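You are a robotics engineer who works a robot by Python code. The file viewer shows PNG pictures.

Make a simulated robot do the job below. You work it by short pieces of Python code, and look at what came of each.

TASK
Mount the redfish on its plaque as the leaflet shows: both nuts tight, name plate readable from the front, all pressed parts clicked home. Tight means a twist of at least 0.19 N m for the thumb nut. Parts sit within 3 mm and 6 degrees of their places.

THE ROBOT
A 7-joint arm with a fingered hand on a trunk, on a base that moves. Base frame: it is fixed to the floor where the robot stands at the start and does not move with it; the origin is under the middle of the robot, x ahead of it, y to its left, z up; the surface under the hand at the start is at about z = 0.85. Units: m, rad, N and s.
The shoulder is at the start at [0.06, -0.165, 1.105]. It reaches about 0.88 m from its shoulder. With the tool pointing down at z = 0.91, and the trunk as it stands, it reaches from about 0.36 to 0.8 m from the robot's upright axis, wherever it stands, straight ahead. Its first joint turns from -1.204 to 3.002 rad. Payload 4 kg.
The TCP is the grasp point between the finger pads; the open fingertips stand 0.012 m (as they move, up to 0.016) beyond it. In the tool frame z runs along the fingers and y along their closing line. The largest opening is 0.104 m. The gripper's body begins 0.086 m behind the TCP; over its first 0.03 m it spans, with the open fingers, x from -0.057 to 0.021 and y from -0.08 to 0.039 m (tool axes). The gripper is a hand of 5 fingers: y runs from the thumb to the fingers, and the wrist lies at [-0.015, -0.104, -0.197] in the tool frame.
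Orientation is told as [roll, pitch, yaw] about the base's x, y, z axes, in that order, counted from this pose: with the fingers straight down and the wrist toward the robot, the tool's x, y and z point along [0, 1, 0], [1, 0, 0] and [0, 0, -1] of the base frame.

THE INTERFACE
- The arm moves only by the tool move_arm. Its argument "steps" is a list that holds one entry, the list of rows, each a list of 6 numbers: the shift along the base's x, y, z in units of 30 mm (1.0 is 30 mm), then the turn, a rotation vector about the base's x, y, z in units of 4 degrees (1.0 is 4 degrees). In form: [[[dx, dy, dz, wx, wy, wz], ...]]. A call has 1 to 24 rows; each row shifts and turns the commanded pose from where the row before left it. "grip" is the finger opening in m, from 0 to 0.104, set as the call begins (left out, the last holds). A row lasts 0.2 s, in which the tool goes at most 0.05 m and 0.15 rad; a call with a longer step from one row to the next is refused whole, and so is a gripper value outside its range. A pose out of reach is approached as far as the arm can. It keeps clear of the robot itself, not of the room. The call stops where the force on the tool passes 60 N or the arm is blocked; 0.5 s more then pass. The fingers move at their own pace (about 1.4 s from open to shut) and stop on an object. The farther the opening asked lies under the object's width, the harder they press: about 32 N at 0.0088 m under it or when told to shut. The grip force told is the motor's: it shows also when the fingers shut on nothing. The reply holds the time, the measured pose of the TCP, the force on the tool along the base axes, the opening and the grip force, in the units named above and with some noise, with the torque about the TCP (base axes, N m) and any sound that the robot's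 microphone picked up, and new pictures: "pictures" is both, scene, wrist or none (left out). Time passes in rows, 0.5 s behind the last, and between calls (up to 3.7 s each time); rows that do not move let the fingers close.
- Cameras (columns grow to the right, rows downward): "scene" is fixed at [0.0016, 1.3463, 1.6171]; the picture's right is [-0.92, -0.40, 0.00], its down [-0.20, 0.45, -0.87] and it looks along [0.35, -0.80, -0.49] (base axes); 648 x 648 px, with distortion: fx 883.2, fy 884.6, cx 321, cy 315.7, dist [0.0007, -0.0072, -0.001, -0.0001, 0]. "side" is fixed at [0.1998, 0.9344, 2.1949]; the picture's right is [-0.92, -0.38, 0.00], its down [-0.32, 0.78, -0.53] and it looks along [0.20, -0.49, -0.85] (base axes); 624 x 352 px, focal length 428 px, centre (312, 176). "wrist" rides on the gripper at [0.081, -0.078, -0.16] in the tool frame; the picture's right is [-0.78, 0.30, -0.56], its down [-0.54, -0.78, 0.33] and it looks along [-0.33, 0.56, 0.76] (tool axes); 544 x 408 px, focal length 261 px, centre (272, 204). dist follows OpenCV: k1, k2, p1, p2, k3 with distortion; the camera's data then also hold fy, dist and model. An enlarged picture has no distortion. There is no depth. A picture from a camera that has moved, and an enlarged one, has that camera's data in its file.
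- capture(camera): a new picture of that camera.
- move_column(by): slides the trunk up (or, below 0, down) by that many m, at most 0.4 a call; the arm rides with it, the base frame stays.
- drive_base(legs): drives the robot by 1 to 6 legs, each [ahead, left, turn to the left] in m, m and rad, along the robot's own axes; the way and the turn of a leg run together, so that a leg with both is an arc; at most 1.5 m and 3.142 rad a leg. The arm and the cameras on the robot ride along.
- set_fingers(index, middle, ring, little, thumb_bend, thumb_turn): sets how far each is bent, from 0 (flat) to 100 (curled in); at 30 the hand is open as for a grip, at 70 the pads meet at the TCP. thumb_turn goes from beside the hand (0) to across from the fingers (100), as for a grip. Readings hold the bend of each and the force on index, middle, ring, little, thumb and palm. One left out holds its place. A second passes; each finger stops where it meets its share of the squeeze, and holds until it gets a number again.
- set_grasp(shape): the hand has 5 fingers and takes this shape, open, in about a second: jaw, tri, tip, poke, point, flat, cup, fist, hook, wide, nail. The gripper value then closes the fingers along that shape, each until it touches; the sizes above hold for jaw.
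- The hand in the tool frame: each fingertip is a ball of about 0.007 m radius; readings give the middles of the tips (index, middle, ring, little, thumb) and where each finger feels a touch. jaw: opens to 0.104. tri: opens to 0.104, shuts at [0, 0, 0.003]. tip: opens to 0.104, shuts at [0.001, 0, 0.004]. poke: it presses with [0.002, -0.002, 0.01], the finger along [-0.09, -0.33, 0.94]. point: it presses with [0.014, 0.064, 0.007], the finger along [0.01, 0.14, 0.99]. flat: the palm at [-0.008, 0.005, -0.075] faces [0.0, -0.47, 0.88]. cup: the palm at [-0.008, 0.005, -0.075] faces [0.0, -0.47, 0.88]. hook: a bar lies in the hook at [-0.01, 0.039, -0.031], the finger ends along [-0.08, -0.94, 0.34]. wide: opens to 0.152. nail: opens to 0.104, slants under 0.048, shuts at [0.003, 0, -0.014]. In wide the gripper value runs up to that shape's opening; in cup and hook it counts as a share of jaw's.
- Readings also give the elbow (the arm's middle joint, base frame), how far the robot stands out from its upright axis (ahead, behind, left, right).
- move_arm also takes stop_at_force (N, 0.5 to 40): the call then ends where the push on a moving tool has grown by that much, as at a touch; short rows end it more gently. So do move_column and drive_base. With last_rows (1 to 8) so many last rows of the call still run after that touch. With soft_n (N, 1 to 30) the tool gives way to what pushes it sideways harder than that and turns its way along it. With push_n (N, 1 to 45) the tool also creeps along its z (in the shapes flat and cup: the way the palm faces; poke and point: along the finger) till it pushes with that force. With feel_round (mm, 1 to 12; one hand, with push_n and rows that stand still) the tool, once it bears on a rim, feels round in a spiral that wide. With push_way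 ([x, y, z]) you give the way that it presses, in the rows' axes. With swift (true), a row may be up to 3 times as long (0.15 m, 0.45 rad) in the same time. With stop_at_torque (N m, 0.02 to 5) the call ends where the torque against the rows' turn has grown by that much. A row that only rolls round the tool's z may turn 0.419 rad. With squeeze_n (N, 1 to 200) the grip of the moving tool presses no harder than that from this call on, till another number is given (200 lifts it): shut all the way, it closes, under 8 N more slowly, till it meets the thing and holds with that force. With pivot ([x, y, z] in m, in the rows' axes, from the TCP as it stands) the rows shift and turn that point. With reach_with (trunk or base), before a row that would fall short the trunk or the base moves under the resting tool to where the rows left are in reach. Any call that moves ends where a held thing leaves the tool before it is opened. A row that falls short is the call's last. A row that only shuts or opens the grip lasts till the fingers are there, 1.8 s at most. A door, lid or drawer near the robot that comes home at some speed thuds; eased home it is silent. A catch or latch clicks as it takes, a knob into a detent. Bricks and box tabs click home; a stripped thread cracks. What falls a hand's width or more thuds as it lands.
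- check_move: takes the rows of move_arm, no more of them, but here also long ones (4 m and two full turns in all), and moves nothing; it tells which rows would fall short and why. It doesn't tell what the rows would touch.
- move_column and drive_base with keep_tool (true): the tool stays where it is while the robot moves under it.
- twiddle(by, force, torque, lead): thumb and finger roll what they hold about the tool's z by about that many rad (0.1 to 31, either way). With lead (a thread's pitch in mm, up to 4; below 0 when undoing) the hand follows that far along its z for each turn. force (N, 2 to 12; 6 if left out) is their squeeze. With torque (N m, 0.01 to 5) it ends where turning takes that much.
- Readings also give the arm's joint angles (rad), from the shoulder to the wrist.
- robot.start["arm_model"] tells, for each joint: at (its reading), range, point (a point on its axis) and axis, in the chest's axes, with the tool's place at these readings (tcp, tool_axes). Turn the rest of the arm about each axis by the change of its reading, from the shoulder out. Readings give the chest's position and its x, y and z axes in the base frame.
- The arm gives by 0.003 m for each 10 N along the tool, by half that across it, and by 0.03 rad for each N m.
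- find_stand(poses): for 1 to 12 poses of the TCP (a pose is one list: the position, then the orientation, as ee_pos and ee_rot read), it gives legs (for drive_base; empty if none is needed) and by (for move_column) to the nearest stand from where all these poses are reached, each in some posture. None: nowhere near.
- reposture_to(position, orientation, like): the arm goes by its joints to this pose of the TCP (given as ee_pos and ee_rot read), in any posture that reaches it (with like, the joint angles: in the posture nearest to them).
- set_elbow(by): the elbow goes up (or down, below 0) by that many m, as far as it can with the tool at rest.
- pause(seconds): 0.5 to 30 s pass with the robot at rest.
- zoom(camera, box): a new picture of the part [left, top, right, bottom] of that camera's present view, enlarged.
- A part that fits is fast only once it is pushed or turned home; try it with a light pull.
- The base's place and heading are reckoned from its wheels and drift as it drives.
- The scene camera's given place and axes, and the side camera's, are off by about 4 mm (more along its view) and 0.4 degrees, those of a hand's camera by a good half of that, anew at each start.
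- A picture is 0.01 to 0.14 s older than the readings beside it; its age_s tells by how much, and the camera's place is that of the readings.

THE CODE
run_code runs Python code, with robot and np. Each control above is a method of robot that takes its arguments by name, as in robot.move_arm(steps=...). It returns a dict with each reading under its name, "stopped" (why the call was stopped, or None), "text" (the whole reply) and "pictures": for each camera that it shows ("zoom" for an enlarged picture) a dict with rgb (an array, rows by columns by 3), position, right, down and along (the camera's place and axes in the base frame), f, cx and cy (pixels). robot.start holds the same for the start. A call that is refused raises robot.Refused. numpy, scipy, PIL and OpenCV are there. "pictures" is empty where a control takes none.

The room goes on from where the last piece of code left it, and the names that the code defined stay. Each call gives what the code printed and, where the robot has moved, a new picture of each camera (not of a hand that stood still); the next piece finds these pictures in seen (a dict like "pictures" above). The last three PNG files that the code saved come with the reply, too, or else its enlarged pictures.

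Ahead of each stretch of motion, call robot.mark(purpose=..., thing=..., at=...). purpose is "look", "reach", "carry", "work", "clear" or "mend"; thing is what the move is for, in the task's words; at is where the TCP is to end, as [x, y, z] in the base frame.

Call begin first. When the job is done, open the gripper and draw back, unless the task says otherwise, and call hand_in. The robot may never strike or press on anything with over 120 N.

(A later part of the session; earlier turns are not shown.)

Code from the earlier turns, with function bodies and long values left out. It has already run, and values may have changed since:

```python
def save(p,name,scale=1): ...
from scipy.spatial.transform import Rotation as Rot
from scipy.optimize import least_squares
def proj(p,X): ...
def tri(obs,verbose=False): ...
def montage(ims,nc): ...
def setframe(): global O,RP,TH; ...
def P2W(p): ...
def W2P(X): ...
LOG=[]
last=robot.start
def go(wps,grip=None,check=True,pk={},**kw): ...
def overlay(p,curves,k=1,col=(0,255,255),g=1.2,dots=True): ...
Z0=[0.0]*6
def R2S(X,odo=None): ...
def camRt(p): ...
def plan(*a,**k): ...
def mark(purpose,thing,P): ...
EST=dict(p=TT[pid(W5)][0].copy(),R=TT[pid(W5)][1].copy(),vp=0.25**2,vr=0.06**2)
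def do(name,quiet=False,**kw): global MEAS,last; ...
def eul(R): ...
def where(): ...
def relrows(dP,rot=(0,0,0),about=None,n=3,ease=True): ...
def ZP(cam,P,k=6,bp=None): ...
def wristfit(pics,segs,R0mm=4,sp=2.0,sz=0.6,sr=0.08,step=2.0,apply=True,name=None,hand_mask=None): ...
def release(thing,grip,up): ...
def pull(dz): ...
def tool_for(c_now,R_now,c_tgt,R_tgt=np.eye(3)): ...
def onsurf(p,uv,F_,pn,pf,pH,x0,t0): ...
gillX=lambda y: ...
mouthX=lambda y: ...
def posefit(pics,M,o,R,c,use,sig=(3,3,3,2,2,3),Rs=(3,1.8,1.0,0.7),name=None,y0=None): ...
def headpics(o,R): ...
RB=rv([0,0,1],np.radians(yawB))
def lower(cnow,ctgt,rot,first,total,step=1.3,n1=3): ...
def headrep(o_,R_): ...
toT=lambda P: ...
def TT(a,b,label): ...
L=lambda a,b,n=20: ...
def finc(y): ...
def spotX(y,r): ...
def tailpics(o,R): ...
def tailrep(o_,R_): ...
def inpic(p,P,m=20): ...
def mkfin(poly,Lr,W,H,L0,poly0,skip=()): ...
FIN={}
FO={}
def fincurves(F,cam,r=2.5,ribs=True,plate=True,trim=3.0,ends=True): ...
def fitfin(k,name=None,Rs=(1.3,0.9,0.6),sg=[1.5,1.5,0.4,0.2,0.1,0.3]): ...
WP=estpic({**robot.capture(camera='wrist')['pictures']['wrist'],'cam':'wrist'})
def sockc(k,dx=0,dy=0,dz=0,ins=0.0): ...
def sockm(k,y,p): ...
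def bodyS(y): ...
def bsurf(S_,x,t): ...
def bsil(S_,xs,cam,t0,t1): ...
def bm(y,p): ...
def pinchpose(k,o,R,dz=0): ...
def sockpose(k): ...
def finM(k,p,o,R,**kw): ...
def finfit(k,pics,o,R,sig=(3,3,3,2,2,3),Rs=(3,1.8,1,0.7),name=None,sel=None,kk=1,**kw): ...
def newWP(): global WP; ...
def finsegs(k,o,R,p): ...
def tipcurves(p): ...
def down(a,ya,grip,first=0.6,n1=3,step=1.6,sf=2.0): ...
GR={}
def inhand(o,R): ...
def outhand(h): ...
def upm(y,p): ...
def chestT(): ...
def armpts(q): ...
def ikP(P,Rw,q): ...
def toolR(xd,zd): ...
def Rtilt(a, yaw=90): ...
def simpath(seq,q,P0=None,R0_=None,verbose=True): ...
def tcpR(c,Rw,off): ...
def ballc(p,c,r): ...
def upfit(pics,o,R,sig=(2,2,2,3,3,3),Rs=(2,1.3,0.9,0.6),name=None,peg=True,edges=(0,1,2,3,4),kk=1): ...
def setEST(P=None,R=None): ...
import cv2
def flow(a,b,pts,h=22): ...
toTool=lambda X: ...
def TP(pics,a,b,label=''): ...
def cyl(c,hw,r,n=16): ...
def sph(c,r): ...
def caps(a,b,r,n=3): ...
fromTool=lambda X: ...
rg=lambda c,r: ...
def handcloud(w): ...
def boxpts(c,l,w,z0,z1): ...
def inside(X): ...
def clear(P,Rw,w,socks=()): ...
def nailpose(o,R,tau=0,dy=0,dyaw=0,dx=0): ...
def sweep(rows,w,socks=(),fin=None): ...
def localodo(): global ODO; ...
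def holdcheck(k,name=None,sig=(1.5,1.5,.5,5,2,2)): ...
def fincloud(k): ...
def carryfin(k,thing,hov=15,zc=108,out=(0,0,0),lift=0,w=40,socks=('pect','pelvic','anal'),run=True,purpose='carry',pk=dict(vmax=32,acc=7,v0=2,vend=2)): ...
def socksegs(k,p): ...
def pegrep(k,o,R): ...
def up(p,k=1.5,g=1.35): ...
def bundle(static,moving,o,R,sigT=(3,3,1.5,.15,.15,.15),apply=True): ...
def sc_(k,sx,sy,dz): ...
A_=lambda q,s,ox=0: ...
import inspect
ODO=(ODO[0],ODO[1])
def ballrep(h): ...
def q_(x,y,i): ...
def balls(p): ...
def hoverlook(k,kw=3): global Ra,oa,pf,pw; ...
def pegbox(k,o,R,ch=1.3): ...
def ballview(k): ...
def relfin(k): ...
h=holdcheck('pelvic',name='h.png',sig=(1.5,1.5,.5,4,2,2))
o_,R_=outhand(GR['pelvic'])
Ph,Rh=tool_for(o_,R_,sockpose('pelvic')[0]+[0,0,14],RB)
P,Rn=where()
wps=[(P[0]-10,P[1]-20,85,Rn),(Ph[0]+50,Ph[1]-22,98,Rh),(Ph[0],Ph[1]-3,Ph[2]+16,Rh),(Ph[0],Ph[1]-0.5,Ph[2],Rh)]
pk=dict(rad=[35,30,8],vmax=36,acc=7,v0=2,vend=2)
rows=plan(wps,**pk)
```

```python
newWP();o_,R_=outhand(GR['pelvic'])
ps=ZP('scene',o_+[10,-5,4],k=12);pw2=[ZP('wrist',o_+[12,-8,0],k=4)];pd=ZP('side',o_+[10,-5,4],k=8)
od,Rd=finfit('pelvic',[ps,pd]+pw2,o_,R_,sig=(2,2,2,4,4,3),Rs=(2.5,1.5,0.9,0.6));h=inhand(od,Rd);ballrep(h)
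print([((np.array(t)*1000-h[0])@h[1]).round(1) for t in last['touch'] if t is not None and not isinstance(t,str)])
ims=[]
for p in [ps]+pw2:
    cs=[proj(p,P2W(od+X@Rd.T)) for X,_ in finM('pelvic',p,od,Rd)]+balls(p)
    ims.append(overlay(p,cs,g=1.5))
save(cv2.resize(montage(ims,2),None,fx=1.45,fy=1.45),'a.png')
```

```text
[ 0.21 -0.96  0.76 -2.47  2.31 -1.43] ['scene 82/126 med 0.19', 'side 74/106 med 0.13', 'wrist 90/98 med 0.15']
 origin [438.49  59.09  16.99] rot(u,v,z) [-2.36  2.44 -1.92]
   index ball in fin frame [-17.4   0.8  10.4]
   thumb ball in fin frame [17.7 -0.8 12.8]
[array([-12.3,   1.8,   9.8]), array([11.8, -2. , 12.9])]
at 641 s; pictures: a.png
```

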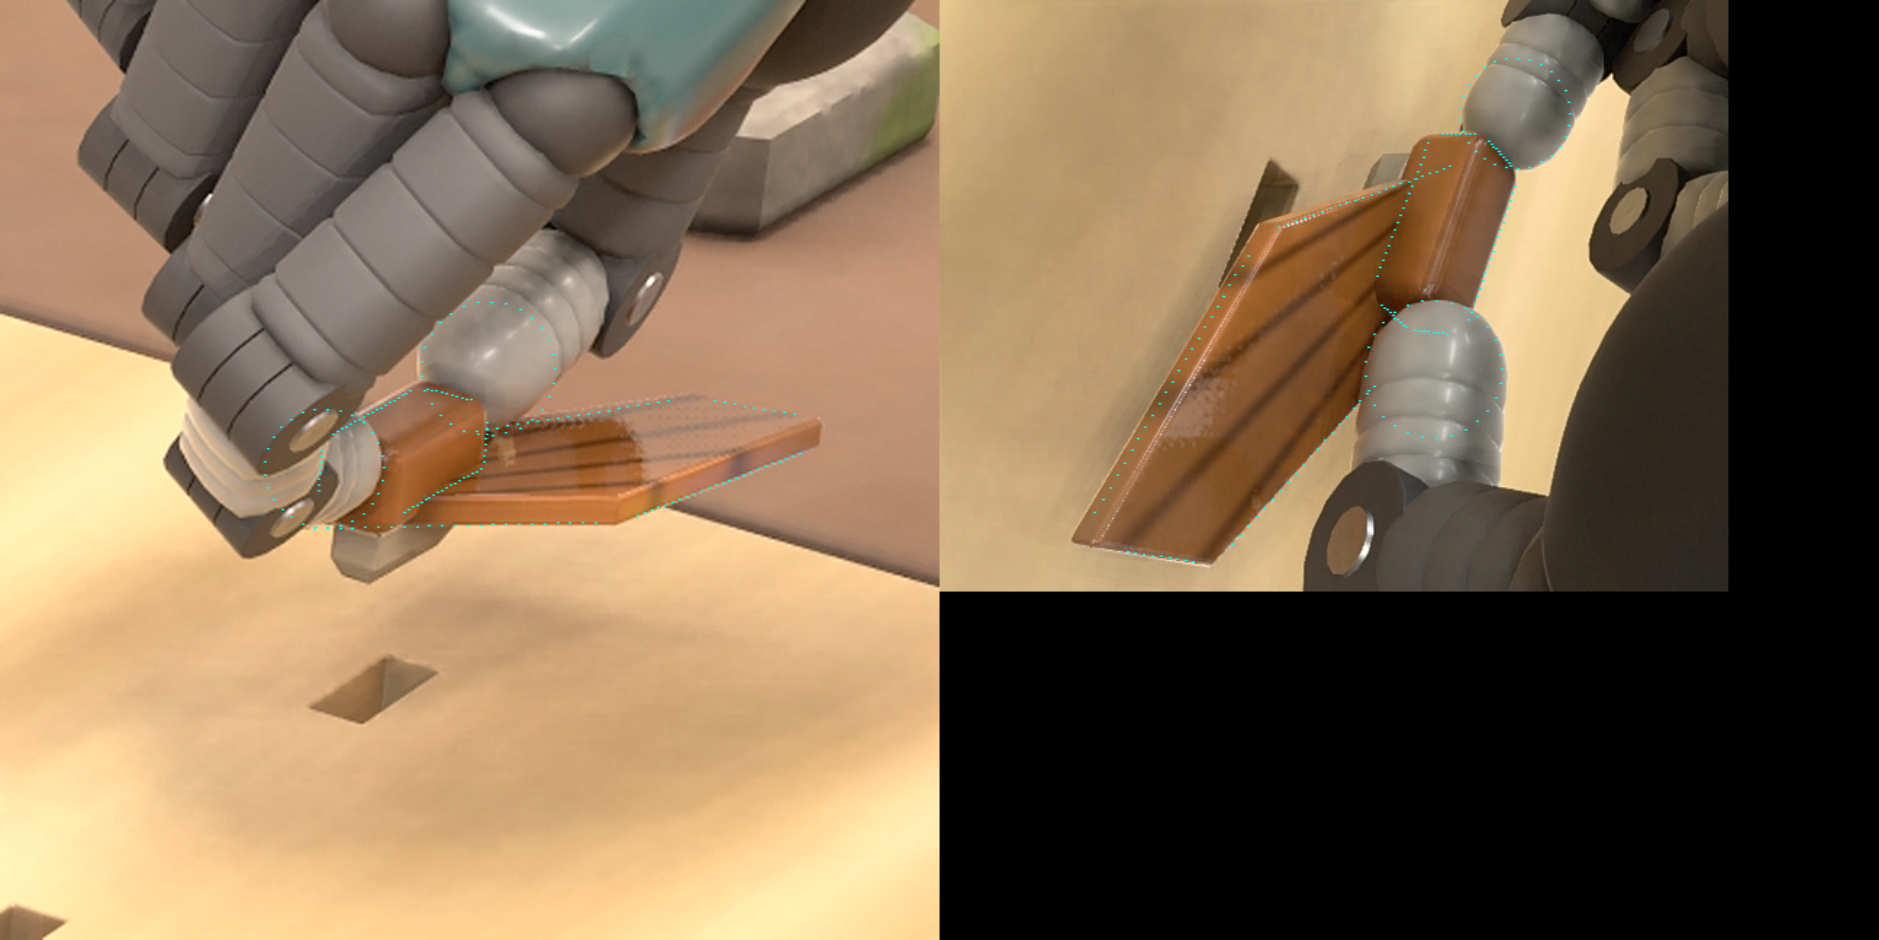

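```python
Rn_=Rot.from_rotvec(np.radians([-0.8,2.4,-1.6])).as_matrix();GR['pelvic']=inhand(od+Rd@np.array([0,0,8.])-Rn_@np.array([0,0,8.]),Rn_)
o_,R_=outhand(GR['pelvic']);Ph,Rh=tool_for(o_,R_,sockpose('pelvic')[0]+[0,0,14],RB);P,Rn=where();print(Ph,eul(Rh),clear(Ph-[0,0,14],Rh,19,('pect',)))
wps=[(P[0]-10,P[1]-20,82,Rn),(Ph[0]+50,Ph[1]-22,95,Rh),(Ph[0],Ph[1]-3,Ph[2]+16,Rh),(Ph[0],Ph[1]-0.8,Ph[2],Rh)]
pk=dict(rad=[35,30,8],vmax=36,acc=7,v0=2,vend=2);rows=plan(wps,**pk);sweep(rows,19,('pect','pelvic'),fincloud('pelvic'))
r=go(wps,pk=pk)
h=hoverlook('pelvic')
```

```text
[-91.0509 -38.4993  53.1583] [88.5105 22.745  -3.0422] (np.float64(-0.6), 'thumb IP')
clearance 205/248 204/246 203/243 198/234 174/206 143/172 114/139 89/106 64/75 50/48 41/34 39/32 41/33 41/34 42/35 43/37 46/40 44/38 35/29 25/19 16/12 10/7 7/5
23 rows
t=647.9 P=[-91.6 -38.6  54.6] yaw,tU,tV=[88.94 22.97 -2.66] F=[-0.2 -0.4  0.1] M=[ 0.03 -0.    0.01] w=19.5 ff=2.7 stop=None
   > touch: [[0.0021, 0.0114, -0.0135], -, -, -, [0.0026, -0.0118, -0.0139]]
[ 0.67 -0.5  -0.    2.6  -2.04  0.99] ['wrist 97/126 med 0.10']
 origin [-91.14 -46.84  55.13] rot(u,v,z) [ 2.79 -1.86  2.06]
 in hand [ 7.34 -0.64 -3.64] change [ 0.12 -0.95 -0.02] [ 1.5 -2.7 -1.6]
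   index ball in fin frame [-18.    1.9  10.9]
   thumb ball in fin frame [17.1  0.  12.8]
peg ends rel. socket [[-10.1, -0.19, 8.48], [9.03, -0.05, 8.41]] rot [0.21 0.21 0.41]
[-0.84  1.14 -0.5  -0.2  -1.83  0.36] ['scene 102/132 med 0.11', 'side 18/31 med 0.22']
 origin [-92.68 -45.59  54.63] rot(u,v,z) [-0.   -1.61  1.42]
peg ends rel. socket [[-10.45, 0.84, 7.68], [8.67, 1.1, 8.22]] rot [-0.01 -1.61  0.77]
at 648 s; pictures: scene, wrist, side, h.png, w.png
```

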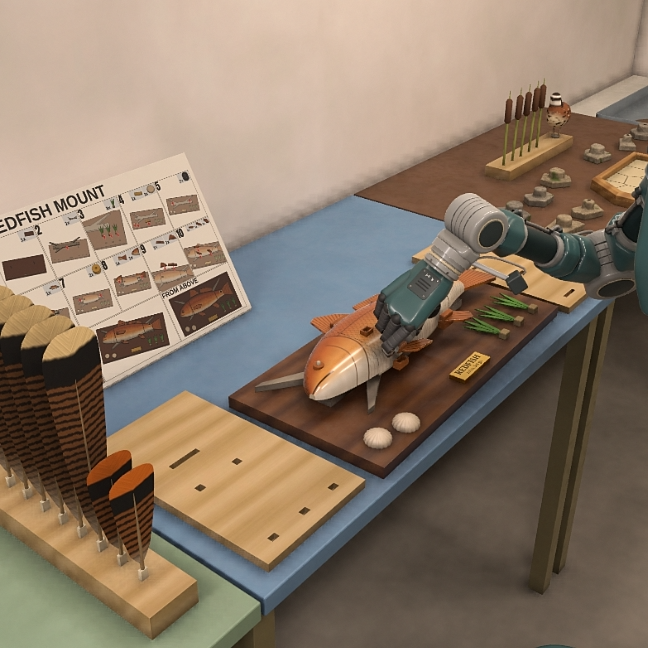

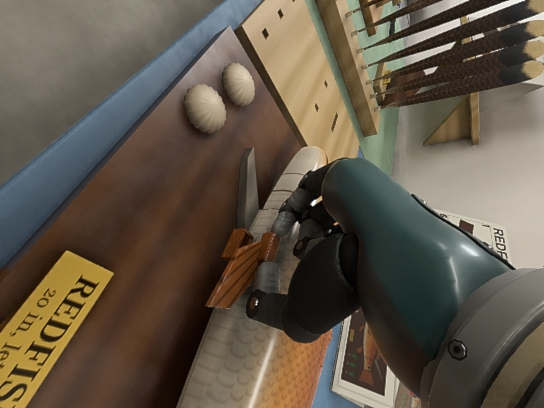

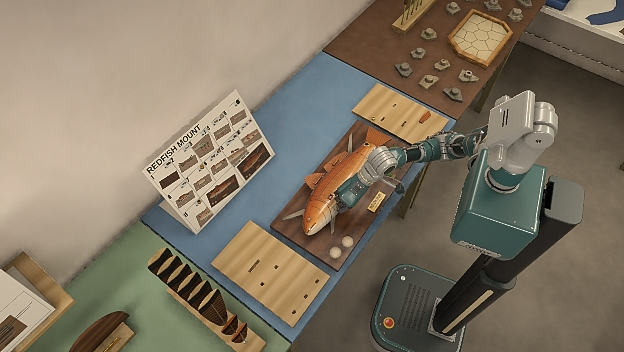

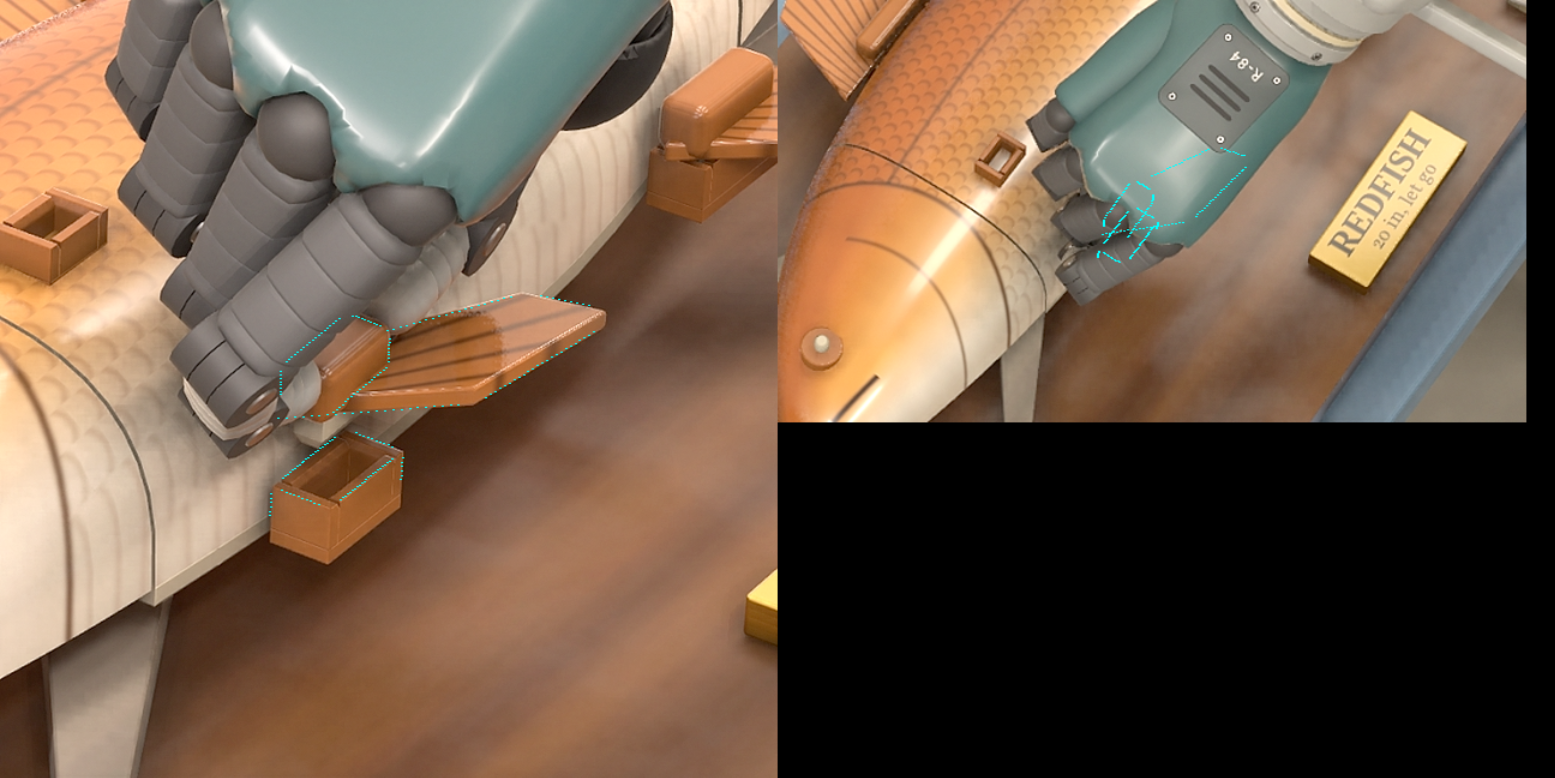

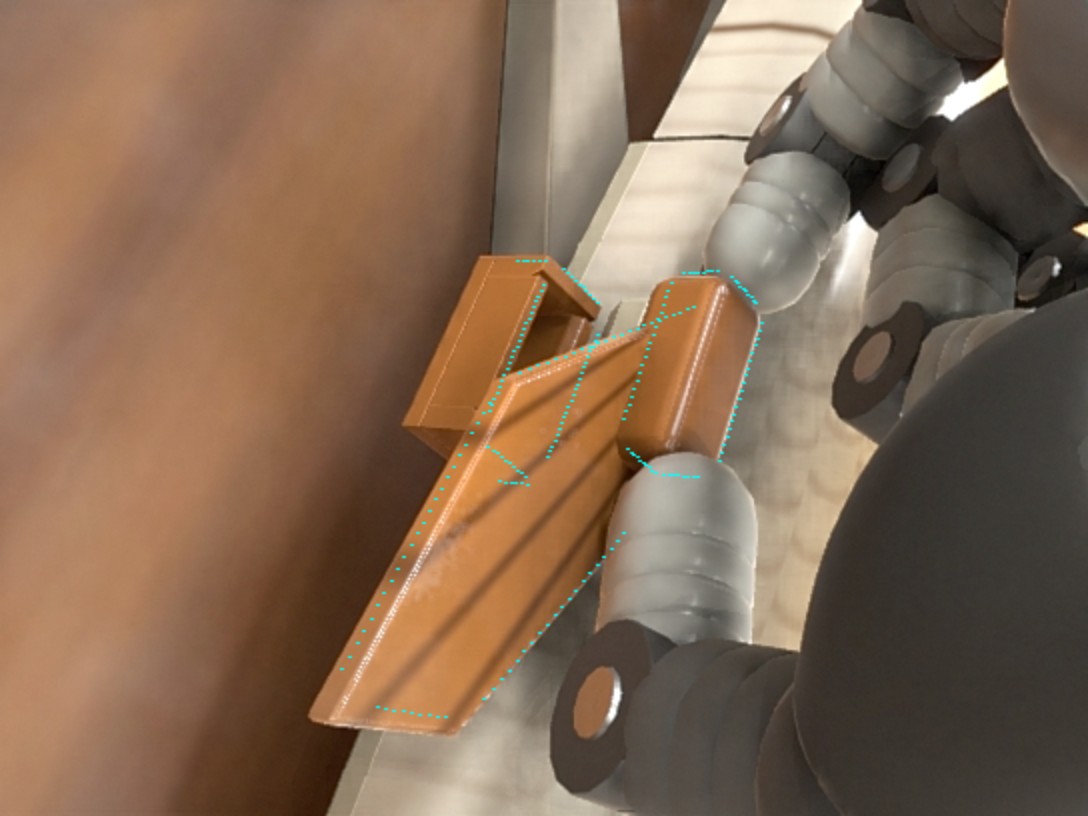

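```python
newWP();ct=sockpose('pelvic')[0]
pa=[ZP('wrist',ct+[0,0,6],k=6),ZP('wrist',ct+[25,-12,14],k=3.6)];ps=ZP('scene',ct+[14,-10,10],k=12)
save(cv2.resize(overlay(pa[0],[],g=1.6),None,fx=2,fy=2,interpolation=cv2.INTER_CUBIC),'a.png')
save(cv2.resize(overlay(pa[1],[],g=1.6),None,fx=2,fy=2,interpolation=cv2.INTER_CUBIC),'b.png')
save(cv2.resize(overlay(ps,[],g=1.5),None,fx=1.8,fy=1.8,interpolation=cv2.INTER_CUBIC),'s.png')
print(FIN['pelvic'])
```

```text
{'poly': array([[-13.6547,   6.6981],
       [ 17.2726,   2.4344],
       [ 45.6558, -12.9133],
       [ 49.2334, -27.8323],
       [ 12.8868, -21.9581]]), 'L': np.float64(23.12851403321761), 'W': np.float64(10.832927156421569), 'H': np.float64(11.843668728231988), 'L0': np.float64(23.0), 'skip': [0], 'n': [20, 20, 9, 24, 23], 'face': <function mkfin.<locals>.<lambda> at 0x7f69075840e0>, 'th': np.float64(4.001401224798283), 'zb': 0.3, 'noend': True}
at 648 s; pictures: a.png, b.png, s.png
```

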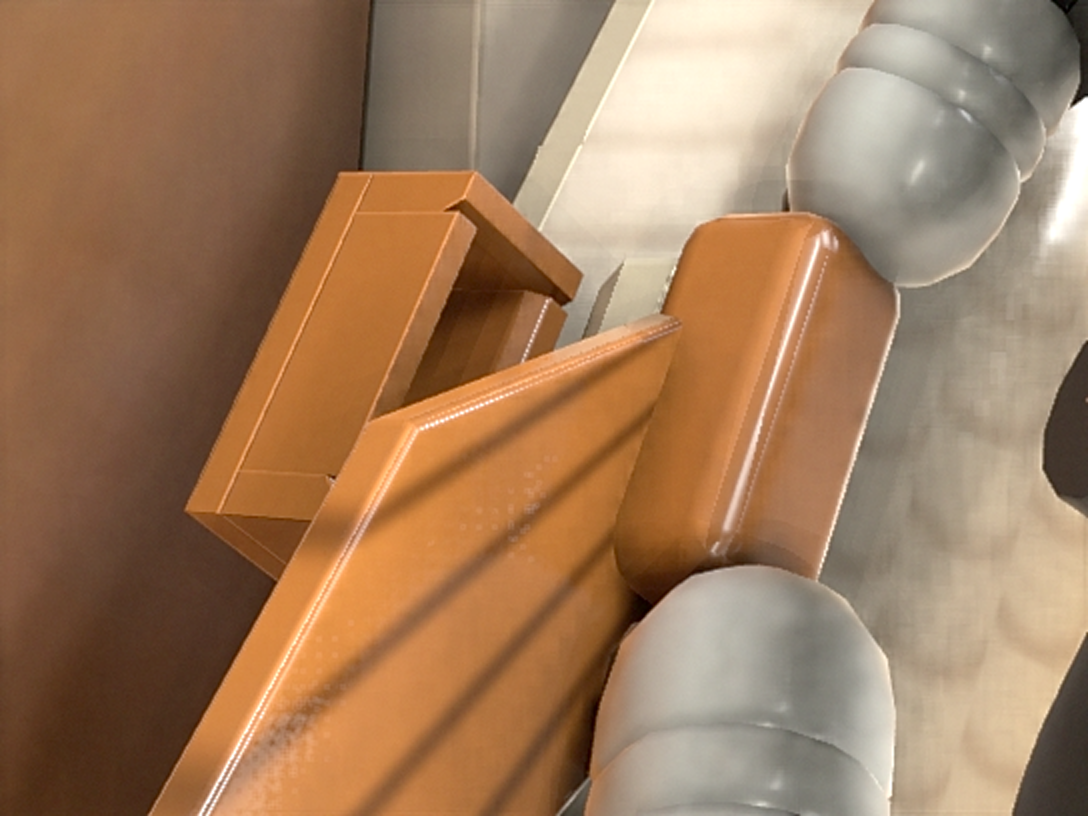

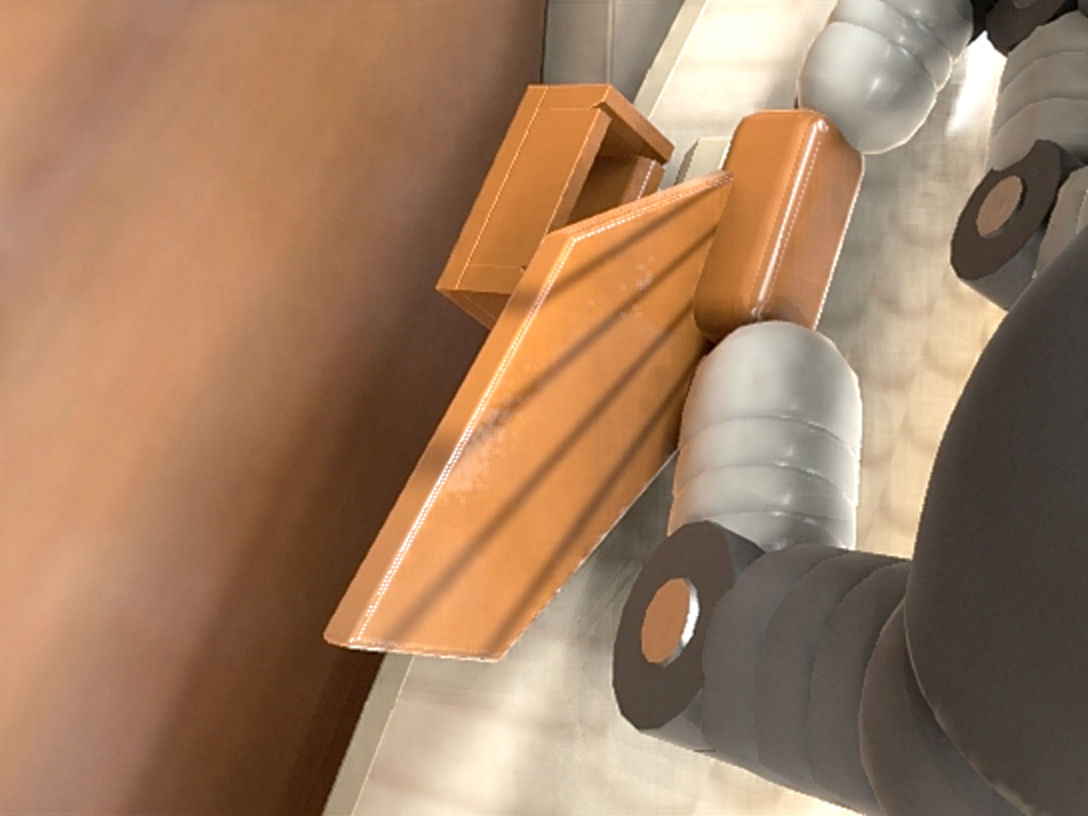

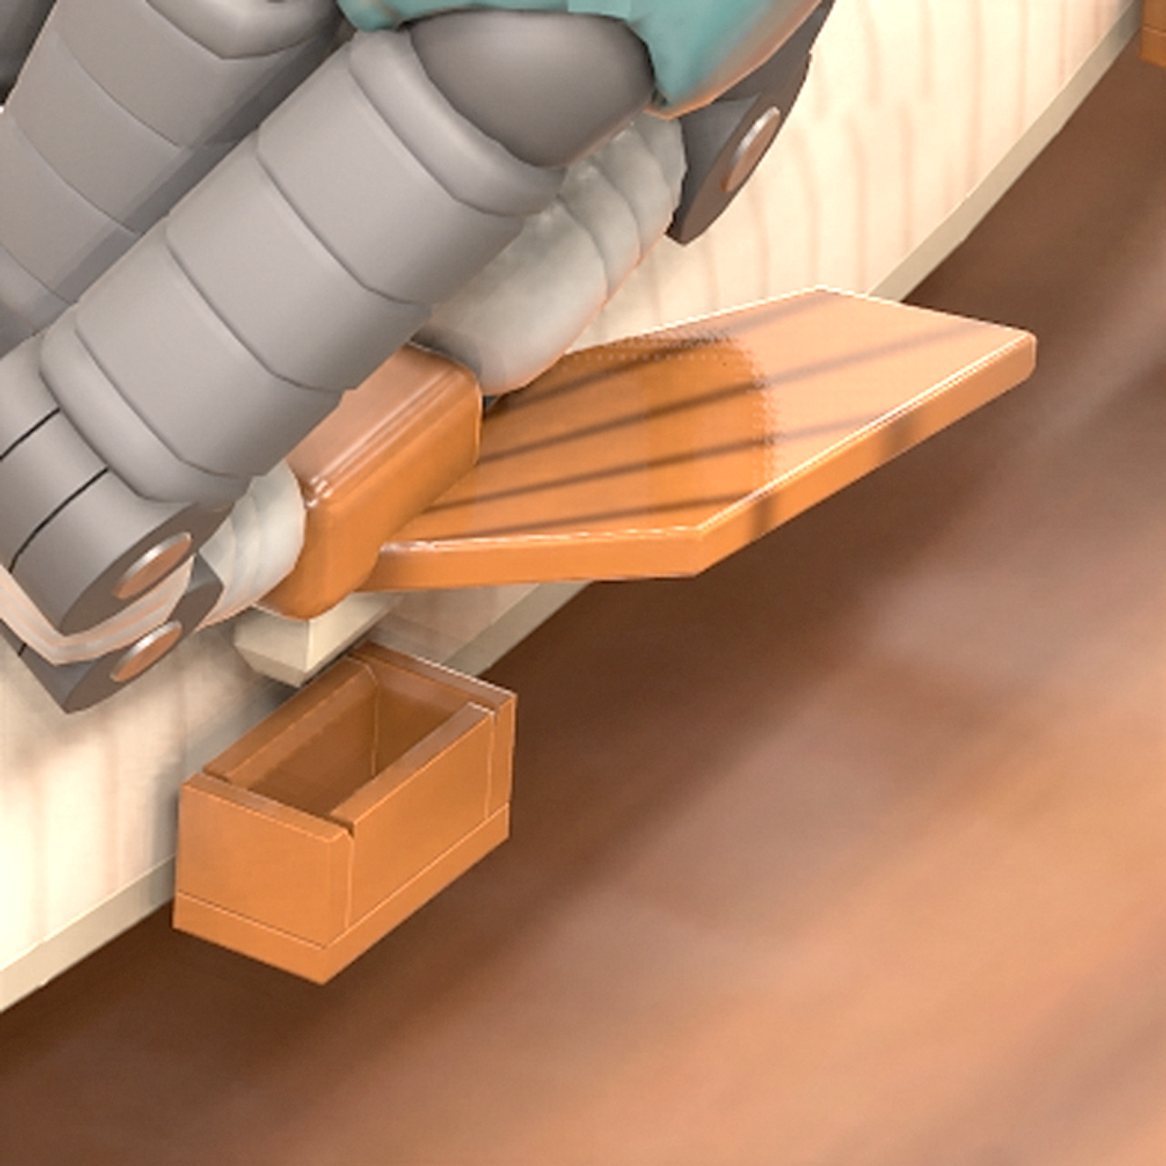

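```python
def T2(pw_,qw,qs,sw=2,ss=1.8):
    x=tri([(pw_,np.array(qw)/sw),(ps,np.array(qs)/ss)]);return x
try:
    pts={'s top--':(pa[0],(475,171),(333,838)),'s bot--':(pa[0],(340,173),(323,984)),'s top-+':(pa[0],(585,274),(182,782)),'s bot+-':(pa[0],(186,511),(509,838)),
     'peg':(pa[0],(625,260),(307,673)),'c4t':(pa[0],(415,430),(700,528)),'c4b':(pa[0],(368,422),(697,575)),'c3t':(pa[1],(355,645),(1035,335)),'c3b':(pa[1],(324,636),(1035,375)),'c2t':(pa[1],(500,660),(822,286))}
    for k,(p,qw,qs) in pts.items():
        def f(X): return np.r_[(proj(p,P2W(X))-np.array(qw)/2)/(p['f']/np.linalg.norm(P2W(X)-camRt(p)[1])/1000),(proj(ps,P2W(X))-np.array(qs)/1.8)/(ps['f']/np.linalg.norm(P2W(X)-camRt(ps)[1])/1000)]
        s=least_squares(f,ct+0.1);print(k,((s.x-ct)@RB).round(2),'res',np.linalg.norm(s.fun).round(2))
except Exception as e: print(e)
```

```text
s top-- [-12.52  -7.07   0.22] res 0.89
s bot-- [-12.59  -6.97 -11.88] res 0.84
s top-+ [-12.62   5.52   0.19] res 0.76
s bot+- [ 11.99  -6.96 -11.93] res 0.67
peg [-9.16 -2.09 10.41] res 0.7
c4t [ 12.56 -20.53  18.54] res 0.81
c4b [ 12.27 -20.66  14.94] res 0.7
c3t [ 50.12 -25.4   18.54] res 0.5
c3b [ 50.1  -25.71  15.28] res 0.59
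c2t [ 45.9  -10.24  19.05] res 0.64
at 648 s; pictures: none, as the robot has not moved
```

```python
Rd=RB@Rot.from_rotvec(np.radians([1.5,-0.2,2.0])).as_matrix();od=ct+RB@np.array([-0.2,1.8,15.0])
GR['pelvic']=inhand(od,Rd);cn=od+Rd@np.array([0,0,-7.])
Pq,Rq=tool_for(od,Rd,ct,RB@Rot.from_rotvec(np.radians([1.2,0,0])).as_matrix());print(Pq,eul(Rq),clear(Pq,Rq,19,('pect',)))
mark('work','pelvic fin',Pq)
rows=lower(cn,ct,np.array([-0.3,0.2,-2.0]),5.2,19.5,step=1.3,n1=3)
r=do('move_arm',steps=[rows],stop_at_force=9)
pegrep('pelvic',*outhand(GR['pelvic']))
ps=ZP('scene',ct+[14,-10,10],k=10);save(overlay(ps,[],g=1.4),'s.png')
```

```text
[-91.1879 -40.4559  39.5964] [86.7948 22.567  -3.2767] (np.float64(2.0), 'middle')
t=651.5 P=[-91.4 -40.   39.7] yaw,tU,tV=[86.66 22.87 -3.16] F=[0.8 1.4 2.7] M=[-0.04  0.02  0.04] w=17.9 ff=6.9 stop=stopped in row 14: the force on the tool changed by as much as was asked; the commanded pose now lies on the row's line, as far along as the tool got
   > touch: [[-0.0009, 0.0123, -0.0084], -, -, -, [-0.0013, -0.0132, -0.0096]]
   > heard: snap
   > stopped in row 14: the force on the tool changed by as much as was asked; the commanded pose now lies on the row's line, as far along as the tool got
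peg ends rel. socket [[-9.85, 0.7, -6.92], [9.28, 0.66, -6.98]] rot [ 1.51  0.16 -0.11]
at 652 s; pictures: scene, wrist, side, s.png
```

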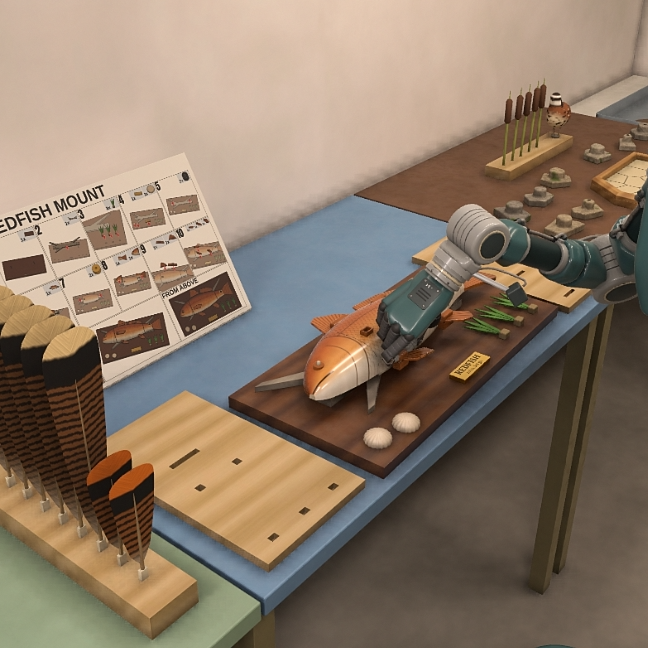

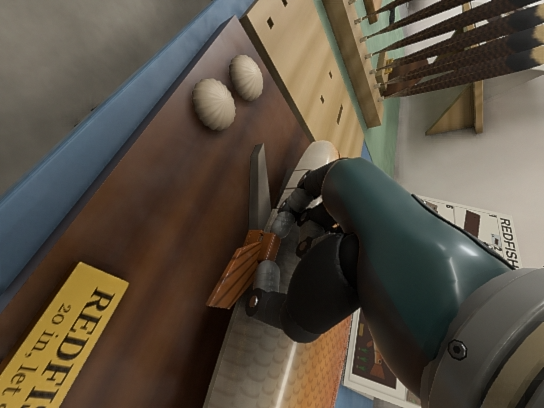

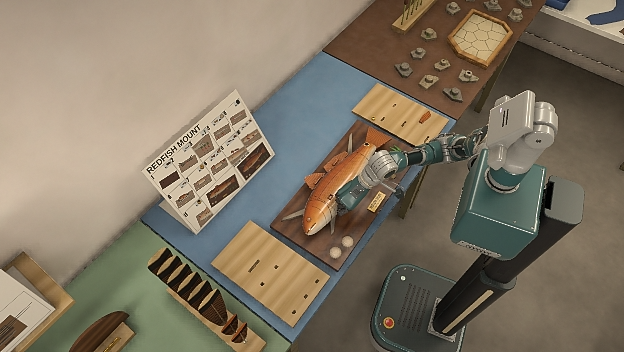

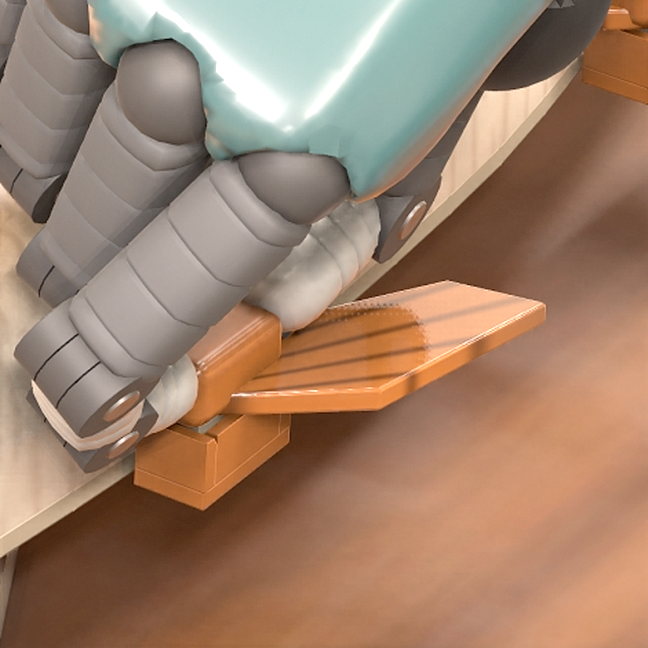

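```python
f=pull(4.0);print(f)
newWP();ps=ZP('scene',ct+[14,-10,10],k=10)
o1,R1=finfit('pelvic',[ps],*sockpose('pelvic'),sig=(.4,.4,1.5,2,2,1),Rs=(2,1.2,0.8),name='s.png');pegrep('pelvic',o1,R1)
print(np.round(FIN['pect']['poly'],1).tolist(),FO['pect'])
for tau in(-5,0,5,10):
    print(tau,[(float(c[0]),c[1]) for c in[(clear(*nailpose(*sockpose('pect'),tau,0,0),w_)) for w_ in(13,25)]])
```

```text
t=652.4 P=[-91.1 -40.8  41.9] yaw,tU,tV=[86.77 22.26 -3.47] F=[-0.8  3.2 -3.7] M=[-0.04 -0.01  0.  ] w=17.3 ff=7.3 stop=None
   > mean force: [3.01, -0.38, -3.82]
   > touch: [[-0.0005, 0.0121, -0.0074], -, -, -, [-0.0006, -0.0111, -0.0077]]
-3.82
[ 0.07 -0.16 -0.29  1.06 -0.51 -0.57] ['scene 96/122 med 0.13']
 origin [-91.44 -46.56  39.39] rot(u,v,z) [ 1.06 -0.52  0.08]
peg ends rel. socket [[-9.36, 0.21, -7.37], [9.77, 0.02, -7.2]] rot [ 1.06 -0.53 -0.57]
[[-7.1, 6.4], [28.6, 11.6], [69.2, 1.3], [49.7, -18.0], [-7.5, -8.3]] (array([427.1669, -69.015 ,  -6.07  ]), array([[ 0.9997,  0.0244,  0.    ],
       [-0.0244,  0.9997,  0.    ],
       [ 0.    ,  0.    ,  1.    ]]))
-5 [(12.6, 'index tip'), (12.5, 'index tip')]
0 [(12.3, 'index tip'), (12.3, 'index tip')]
5 [(12.8, 'index tip'), (12.7, 'index tip')]
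10 [(13.2, 'index tip'), (13.1, 'index tip')]
at 652 s; pictures: scene, wrist, side, s.png
```

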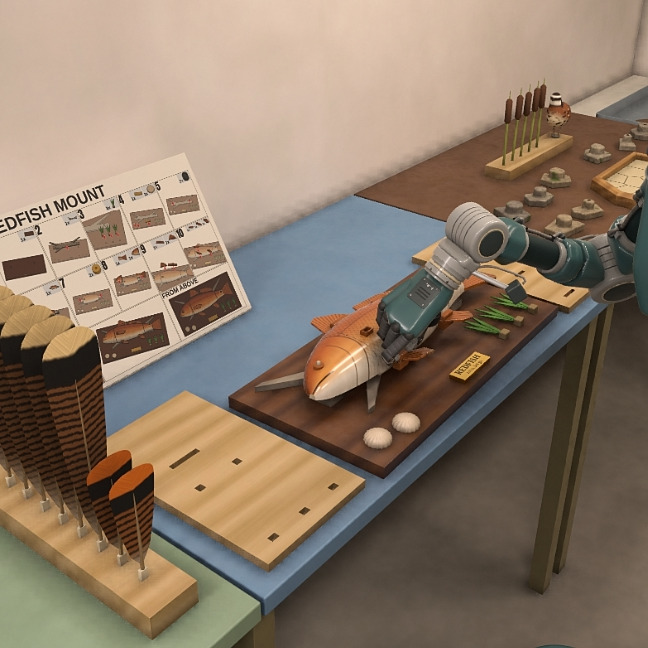

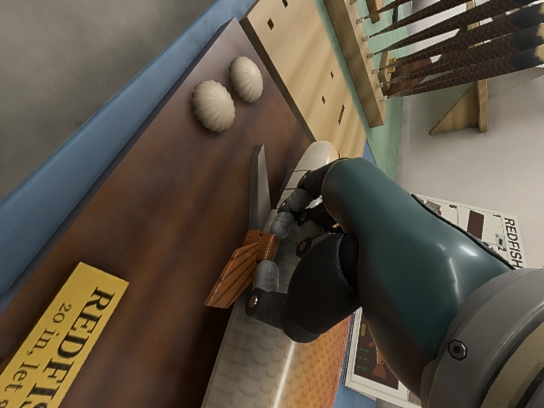

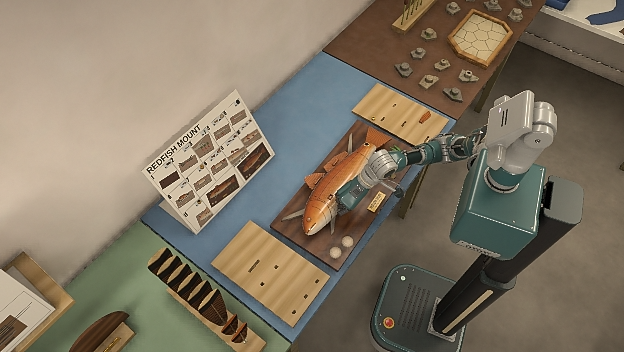

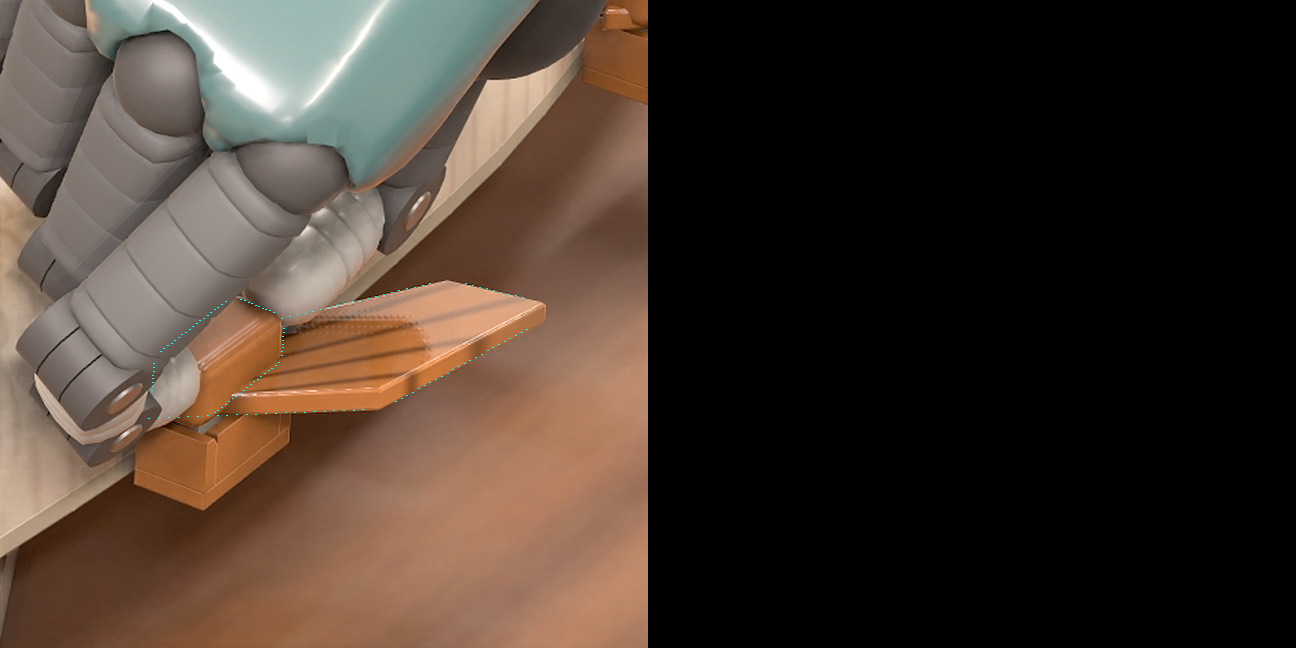

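```python
print('elbow',W2P(R2S(np.array(last['elbow']))),last['joint angles'])
Pg,Rg=nailpose(*FO['pect'],0,0.8,0);print(Pg,eul(Rg))
P,Rn=where()
wps=[(P[0],P[1]-5,P[2]+22,Rn),(P[0]+30,P[1]-20,92,Rn),(Pg[0]-70,Pg[1],85,Rg),(Pg[0],Pg[1],Pg[2]+50,Rg),(Pg[0],Pg[1],Pg[2]+21,Rg)]
pk=dict(rad=[10,25,45,12],vmax=42,acc=10,v0=2,vend=2)
rows=plan(wps,**pk);sweep(rows,28,('pect',));print(len(rows),robot.check_move(steps=[rows])['text'])
print([ (round(l['t']),np.round(W2P(R2S(np.array(l['elbow']))))) for l in LOG[-45:] if isinstance(l,dict) and 'elbow' in l][::3])
```

```text
elbow [ 271.0357 -228.6955  108.4717] [0.302, 0.524, -0.695, 2.215, 0.553, -1.325, -0.475]
[426.5231 -66.6986  -7.67  ] [88.6045  0.      0.    ]
clearance 8 18 36 47 49 52 58 64 68 74 87 108 137 162 182 198 203 201 200
19 every row is in reach
fingertips at the last pose, as now bent (base frame): [[0.22, -0.227, 0.898], [0.226, -0.247, 0.943], [0.241, -0.253, 0.95], [0.252, -0.258, 0.955], [0.212, -0.26, 0.9]]
[]
at 652 s; pictures: scene, wrist, side
```

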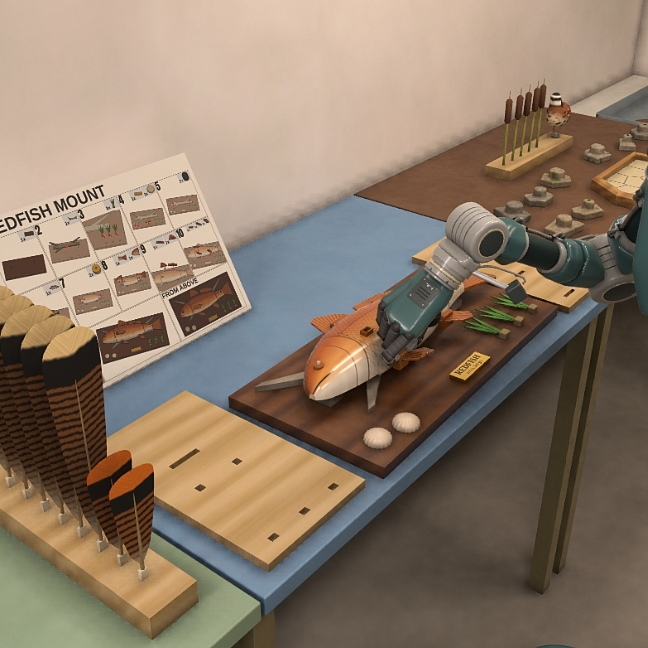

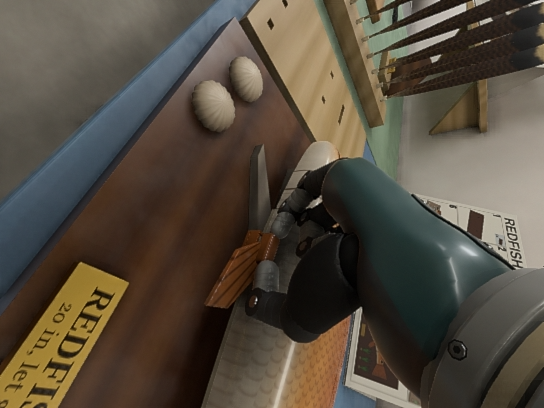

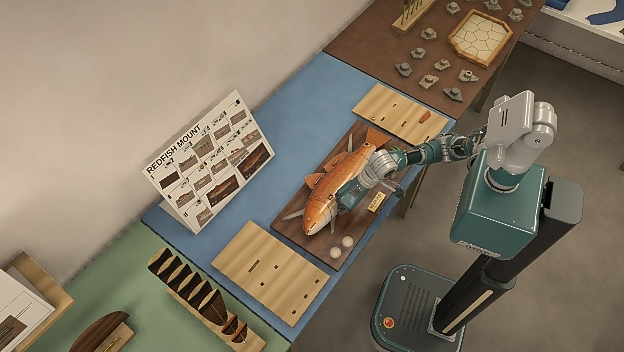

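```python
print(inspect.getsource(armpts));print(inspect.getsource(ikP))
print(type(LOG[-1]),len(LOG))
print(W2P(R2S(np.array(last['chest position']))),last['robot x, y, heading'])
```

```text
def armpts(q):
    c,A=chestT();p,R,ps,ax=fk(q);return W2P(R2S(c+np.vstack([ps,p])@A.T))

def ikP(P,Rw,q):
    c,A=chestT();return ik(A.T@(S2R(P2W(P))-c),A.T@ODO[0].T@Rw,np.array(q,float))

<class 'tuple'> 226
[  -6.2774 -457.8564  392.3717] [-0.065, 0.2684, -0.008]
at 652 s; pictures: none, as the robot has not moved
```

```python
def getr(l): 
    for x in l:
        if isinstance(x,dict) and 'elbow' in x: return x
for l in LOG[-42:]:
    x=getr(l)
    if x is not None: print(round(x['t']),np.round(W2P(R2S(np.array(x['ee_pos'])))),np.round(W2P(R2S(np.array(x['elbow'])))))
A=armpts(last['joint angles']);print(np.round(A))
S_=A[1];E_=A[3];W_=A[5];l1=np.linalg.norm(E_-S_);l2=np.linalg.norm(W_-E_);print(l1,l2)
wl=(RP.T@EST['R']).T@(W_-A[-1])
p_,R_=EST['p'].copy(),EST['R'].copy()
for i,w_ in enumerate(np.array(rows)):
    p_=p_+ODO[0]@w_[:3]*0.03;R_=Rot.from_rotvec(ODO[0]@w_[3:]*np.radians(4)).as_matrix()@R_
    W=W2P(p_)+RP.T@R_@wl;d=np.linalg.norm(W-S_);n=(W-S_)/d;a=(l1**2-l2**2+d*d)/2/d;h_=np.sqrt(l1**2-a*a);c=S_+a*n
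    dn=np.array([0,0,-1.]);dn=dn-n*(dn@n);dn/=np.linalg.norm(dn);sd=np.cross(dn,n);sd*=np.sign(sd[0])
    if i%2==0: print(i,np.round(W),'lowest',np.round(c+h_*dn),'45',np.round(c+h_*(dn+sd)/1.414),'level',np.round(c+h_*sd))
```

```text
554 [150. -65.  21.] [ 418. -184.  313.]
556 [150. -65.  21.] [ 418. -184.  313.]
561 [-105.  -83.   63.] [ 326. -235.  136.]
563 [-105.  -82.   52.] [ 315. -256.  121.]
565 [-105.  -80.   45.] [ 316. -258.  121.]
568 [-104. -131.   44.] [ 316. -279.  111.]
572 [-106.  -77.   26.] [ 287. -203.  130.]
575 [-108.  -77.    7.] [ 284. -210.  125.]
578 [-108.  -78.    6.] [ 286. -211.  122.]
580 [-108. -102.   18.] [ 287. -220.  121.]
581 [-108. -102.   18.] [ 287. -220.  121.]
585 [-66.  94.  53.] [ 295. -154.  175.]
588 [-66.  93.  40.] [ 301. -157.  170.]
589 [-66.  94.  40.] [ 301. -157.  170.]
590 [-65.  94.  42.] [ 302. -161.  172.]
594 [378. -15.  16.] [ 451. -262.  304.]
597 [376. -17.  -8.] [ 446. -261.  286.]
598 [377. -18.  -8.] [ 448. -263.  289.]
600 [376. -18.  15.] [ 453. -265.  306.]
604 [33. 85. 52.] [ 299. -131.  207.]
607 [33. 83. 38.] [ 298. -134.  202.]
608 [33. 82. 39.] [ 298. -133.  202.]
609 [33. 83. 39.] [ 299. -131.  200.]
613 [347.  65.  17.] [ 467. -277.  355.]
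615 [350.  66.  -7.] [ 463. -284.  327.]
617 [350.  66.  -7.] [ 460. -282.  325.]
618 [349.  66.  14.] [ 464. -278.  352.]
622 [ 61. -32.  54.] [ 315. -109.  526.]
626 [ 59. -31.  39.] [ 306. -100.  515.]
627 [ 60. -32.  43.] [306. -99. 518.]
628 [ 60. -33.  42.] [307. -99. 522.]
632 [441.  66.  16.] [ 464. -269.  368.]
634 [439.  65.  -8.] [ 463. -265.  354.]
636 [439.  64.  -8.] [ 463. -265.  354.]
636 [439.  64.  -8.] [ 463. -265.  354.]
637 [439.  65.  -9.] [ 463. -265.  354.]
638 [440.  69.  -8.] [ 459. -266.  348.]
640 [440.  68.  -7.] [ 463. -265.  352.]
641 [439.  68.  16.] [ 465. -271.  367.]
648 [-92. -38.  55.] [ 269. -220.  113.]
652 [-91. -40.  39.] [ 272. -232.  109.]
652 [-91. -41.  41.] [ 271. -229.  108.]
[[  73. -380.  392.]
 [ 142. -364.  392.]
 [ 185. -327.  307.]
 [ 273. -227.  109.]
 [ 185. -180.  139.]
 [   3. -108.  234.]
 [ -28.  -89.  192.]
 [ -91.  -41.   42.]]
340.6186214027866 320.6953394103043
0 [   2. -109.  241.] lowest [ 127. -337.   53.] 45 [ 286. -206.  127.] level [315. -83. 307.]
2 [  22. -122.  274.] lowest [ 125. -331.   53.] 45 [ 297. -207.  132.] level [337. -93. 324.]
4 [  95. -117.  286.] lowest [ 136. -333.   53.] 45 [ 338. -261.  134.] level [ 410. -163.  329.]
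6 [ 180. -103.  287.] lowest [ 148. -321.   54.] 45 [ 361. -320.  135.] level [ 459. -255.  331.]
8 [265. -88. 287.] lowest [ 173. -295.   60.] 45 [ 370. -353.  140.] level [ 475. -326.  333.]
10 [349. -74. 286.] lowest [ 210. -268.   72.] 45 [ 380. -362.  149.] level [ 477. -364.  334.]
12 [435. -54. 282.] lowest [ 256. -243.   95.] 45 [ 395. -350.  164.] level [ 477. -368.  333.]
14 [501. -54. 258.] lowest [ 286. -240.  109.] 45 [ 401. -346.  171.] level [ 475. -368.  321.]
16 [531. -54. 228.] lowest [ 296. -241.  114.] 45 [ 400. -341.  171.] level [ 471. -360.  306.]
18 [531. -54. 211.] lowest [ 292. -244.  111.] 45 [ 395. -341.  165.] level [ 469. -357.  297.]
at 652 s; pictures: none, as the robot has not moved
```

```python
r=release('pelvic fin',0.028,40)
mark('reach','pectoral fin',Pg)
r=go(wps,pk=pk)
newWP()
pw=[ZP('wrist',FO['pect'][0]+[22,-3,4],k=2.8)]
segs=finsegs('pect',*FO['pect'],WP)
x=wristfit(pw,segs,R0mm=4,sp=3,sz=1.0,sr=0.1,step=1.2,name='wf.png',apply=True);localodo()
ballview('pect')
pf=[ZP('scene',sockpose('pelvic')[0]+[15,-10,4],k=6),ZP('side',sockpose('pelvic')[0]+[15,-10,4],k=6)]
o1,R1=finfit('pelvic',pf,*sockpose('pelvic'),sig=(1.5,1.5,1.5,2,2,2),Rs=(2,1.2,0.8),name='d1.png');pegrep('pelvic',o1,R1)
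```

```text
t=654.1 P=[-90.8 -40.8  42.2] yaw,tU,tV=[86.77 22.17 -3.45] F=[ 1.7 -0.1  0.4] M=[-0.01 -0.01  0.04] w=28.0 ff=0.2 stop=None
   > mean force: [0.82, 0.51, 0.55]
19 rows
t=658.4 P=[426.4 -66.8  14.1] yaw,tU,tV=[88.29  0.54  0.05] F=[ 0.6  0.9 -0.4] M=[0.01 0.02 0.02] w=28.0 ff=0.0 stop=None
wristfit d= [ 0.78  1.33 -0.98 -0.01  0.05 -0.2 ] n=122 inl=105 med=0.06 mm
tool [427.21 -65.51  13.16] [88.09  0.53  0.1 ]
local bias [ 1.4  1.4 -1.5]
[ 0.18  0.43 -0.16  1.3  -0.6  -1.64] ['scene 125/138 med 0.12', 'side 88/137 med 0.19']
 origin [-91.32 -45.93  39.52] rot(u,v,z) [ 1.3  -0.61 -0.99]
peg ends rel. socket [[-9.21, 1.04, -7.25], [9.91, 0.49, -7.05]] rot [ 1.29 -0.62 -1.64]
at 658 s; pictures: scene, wrist, side, wf.png, a.png, d1.png
```

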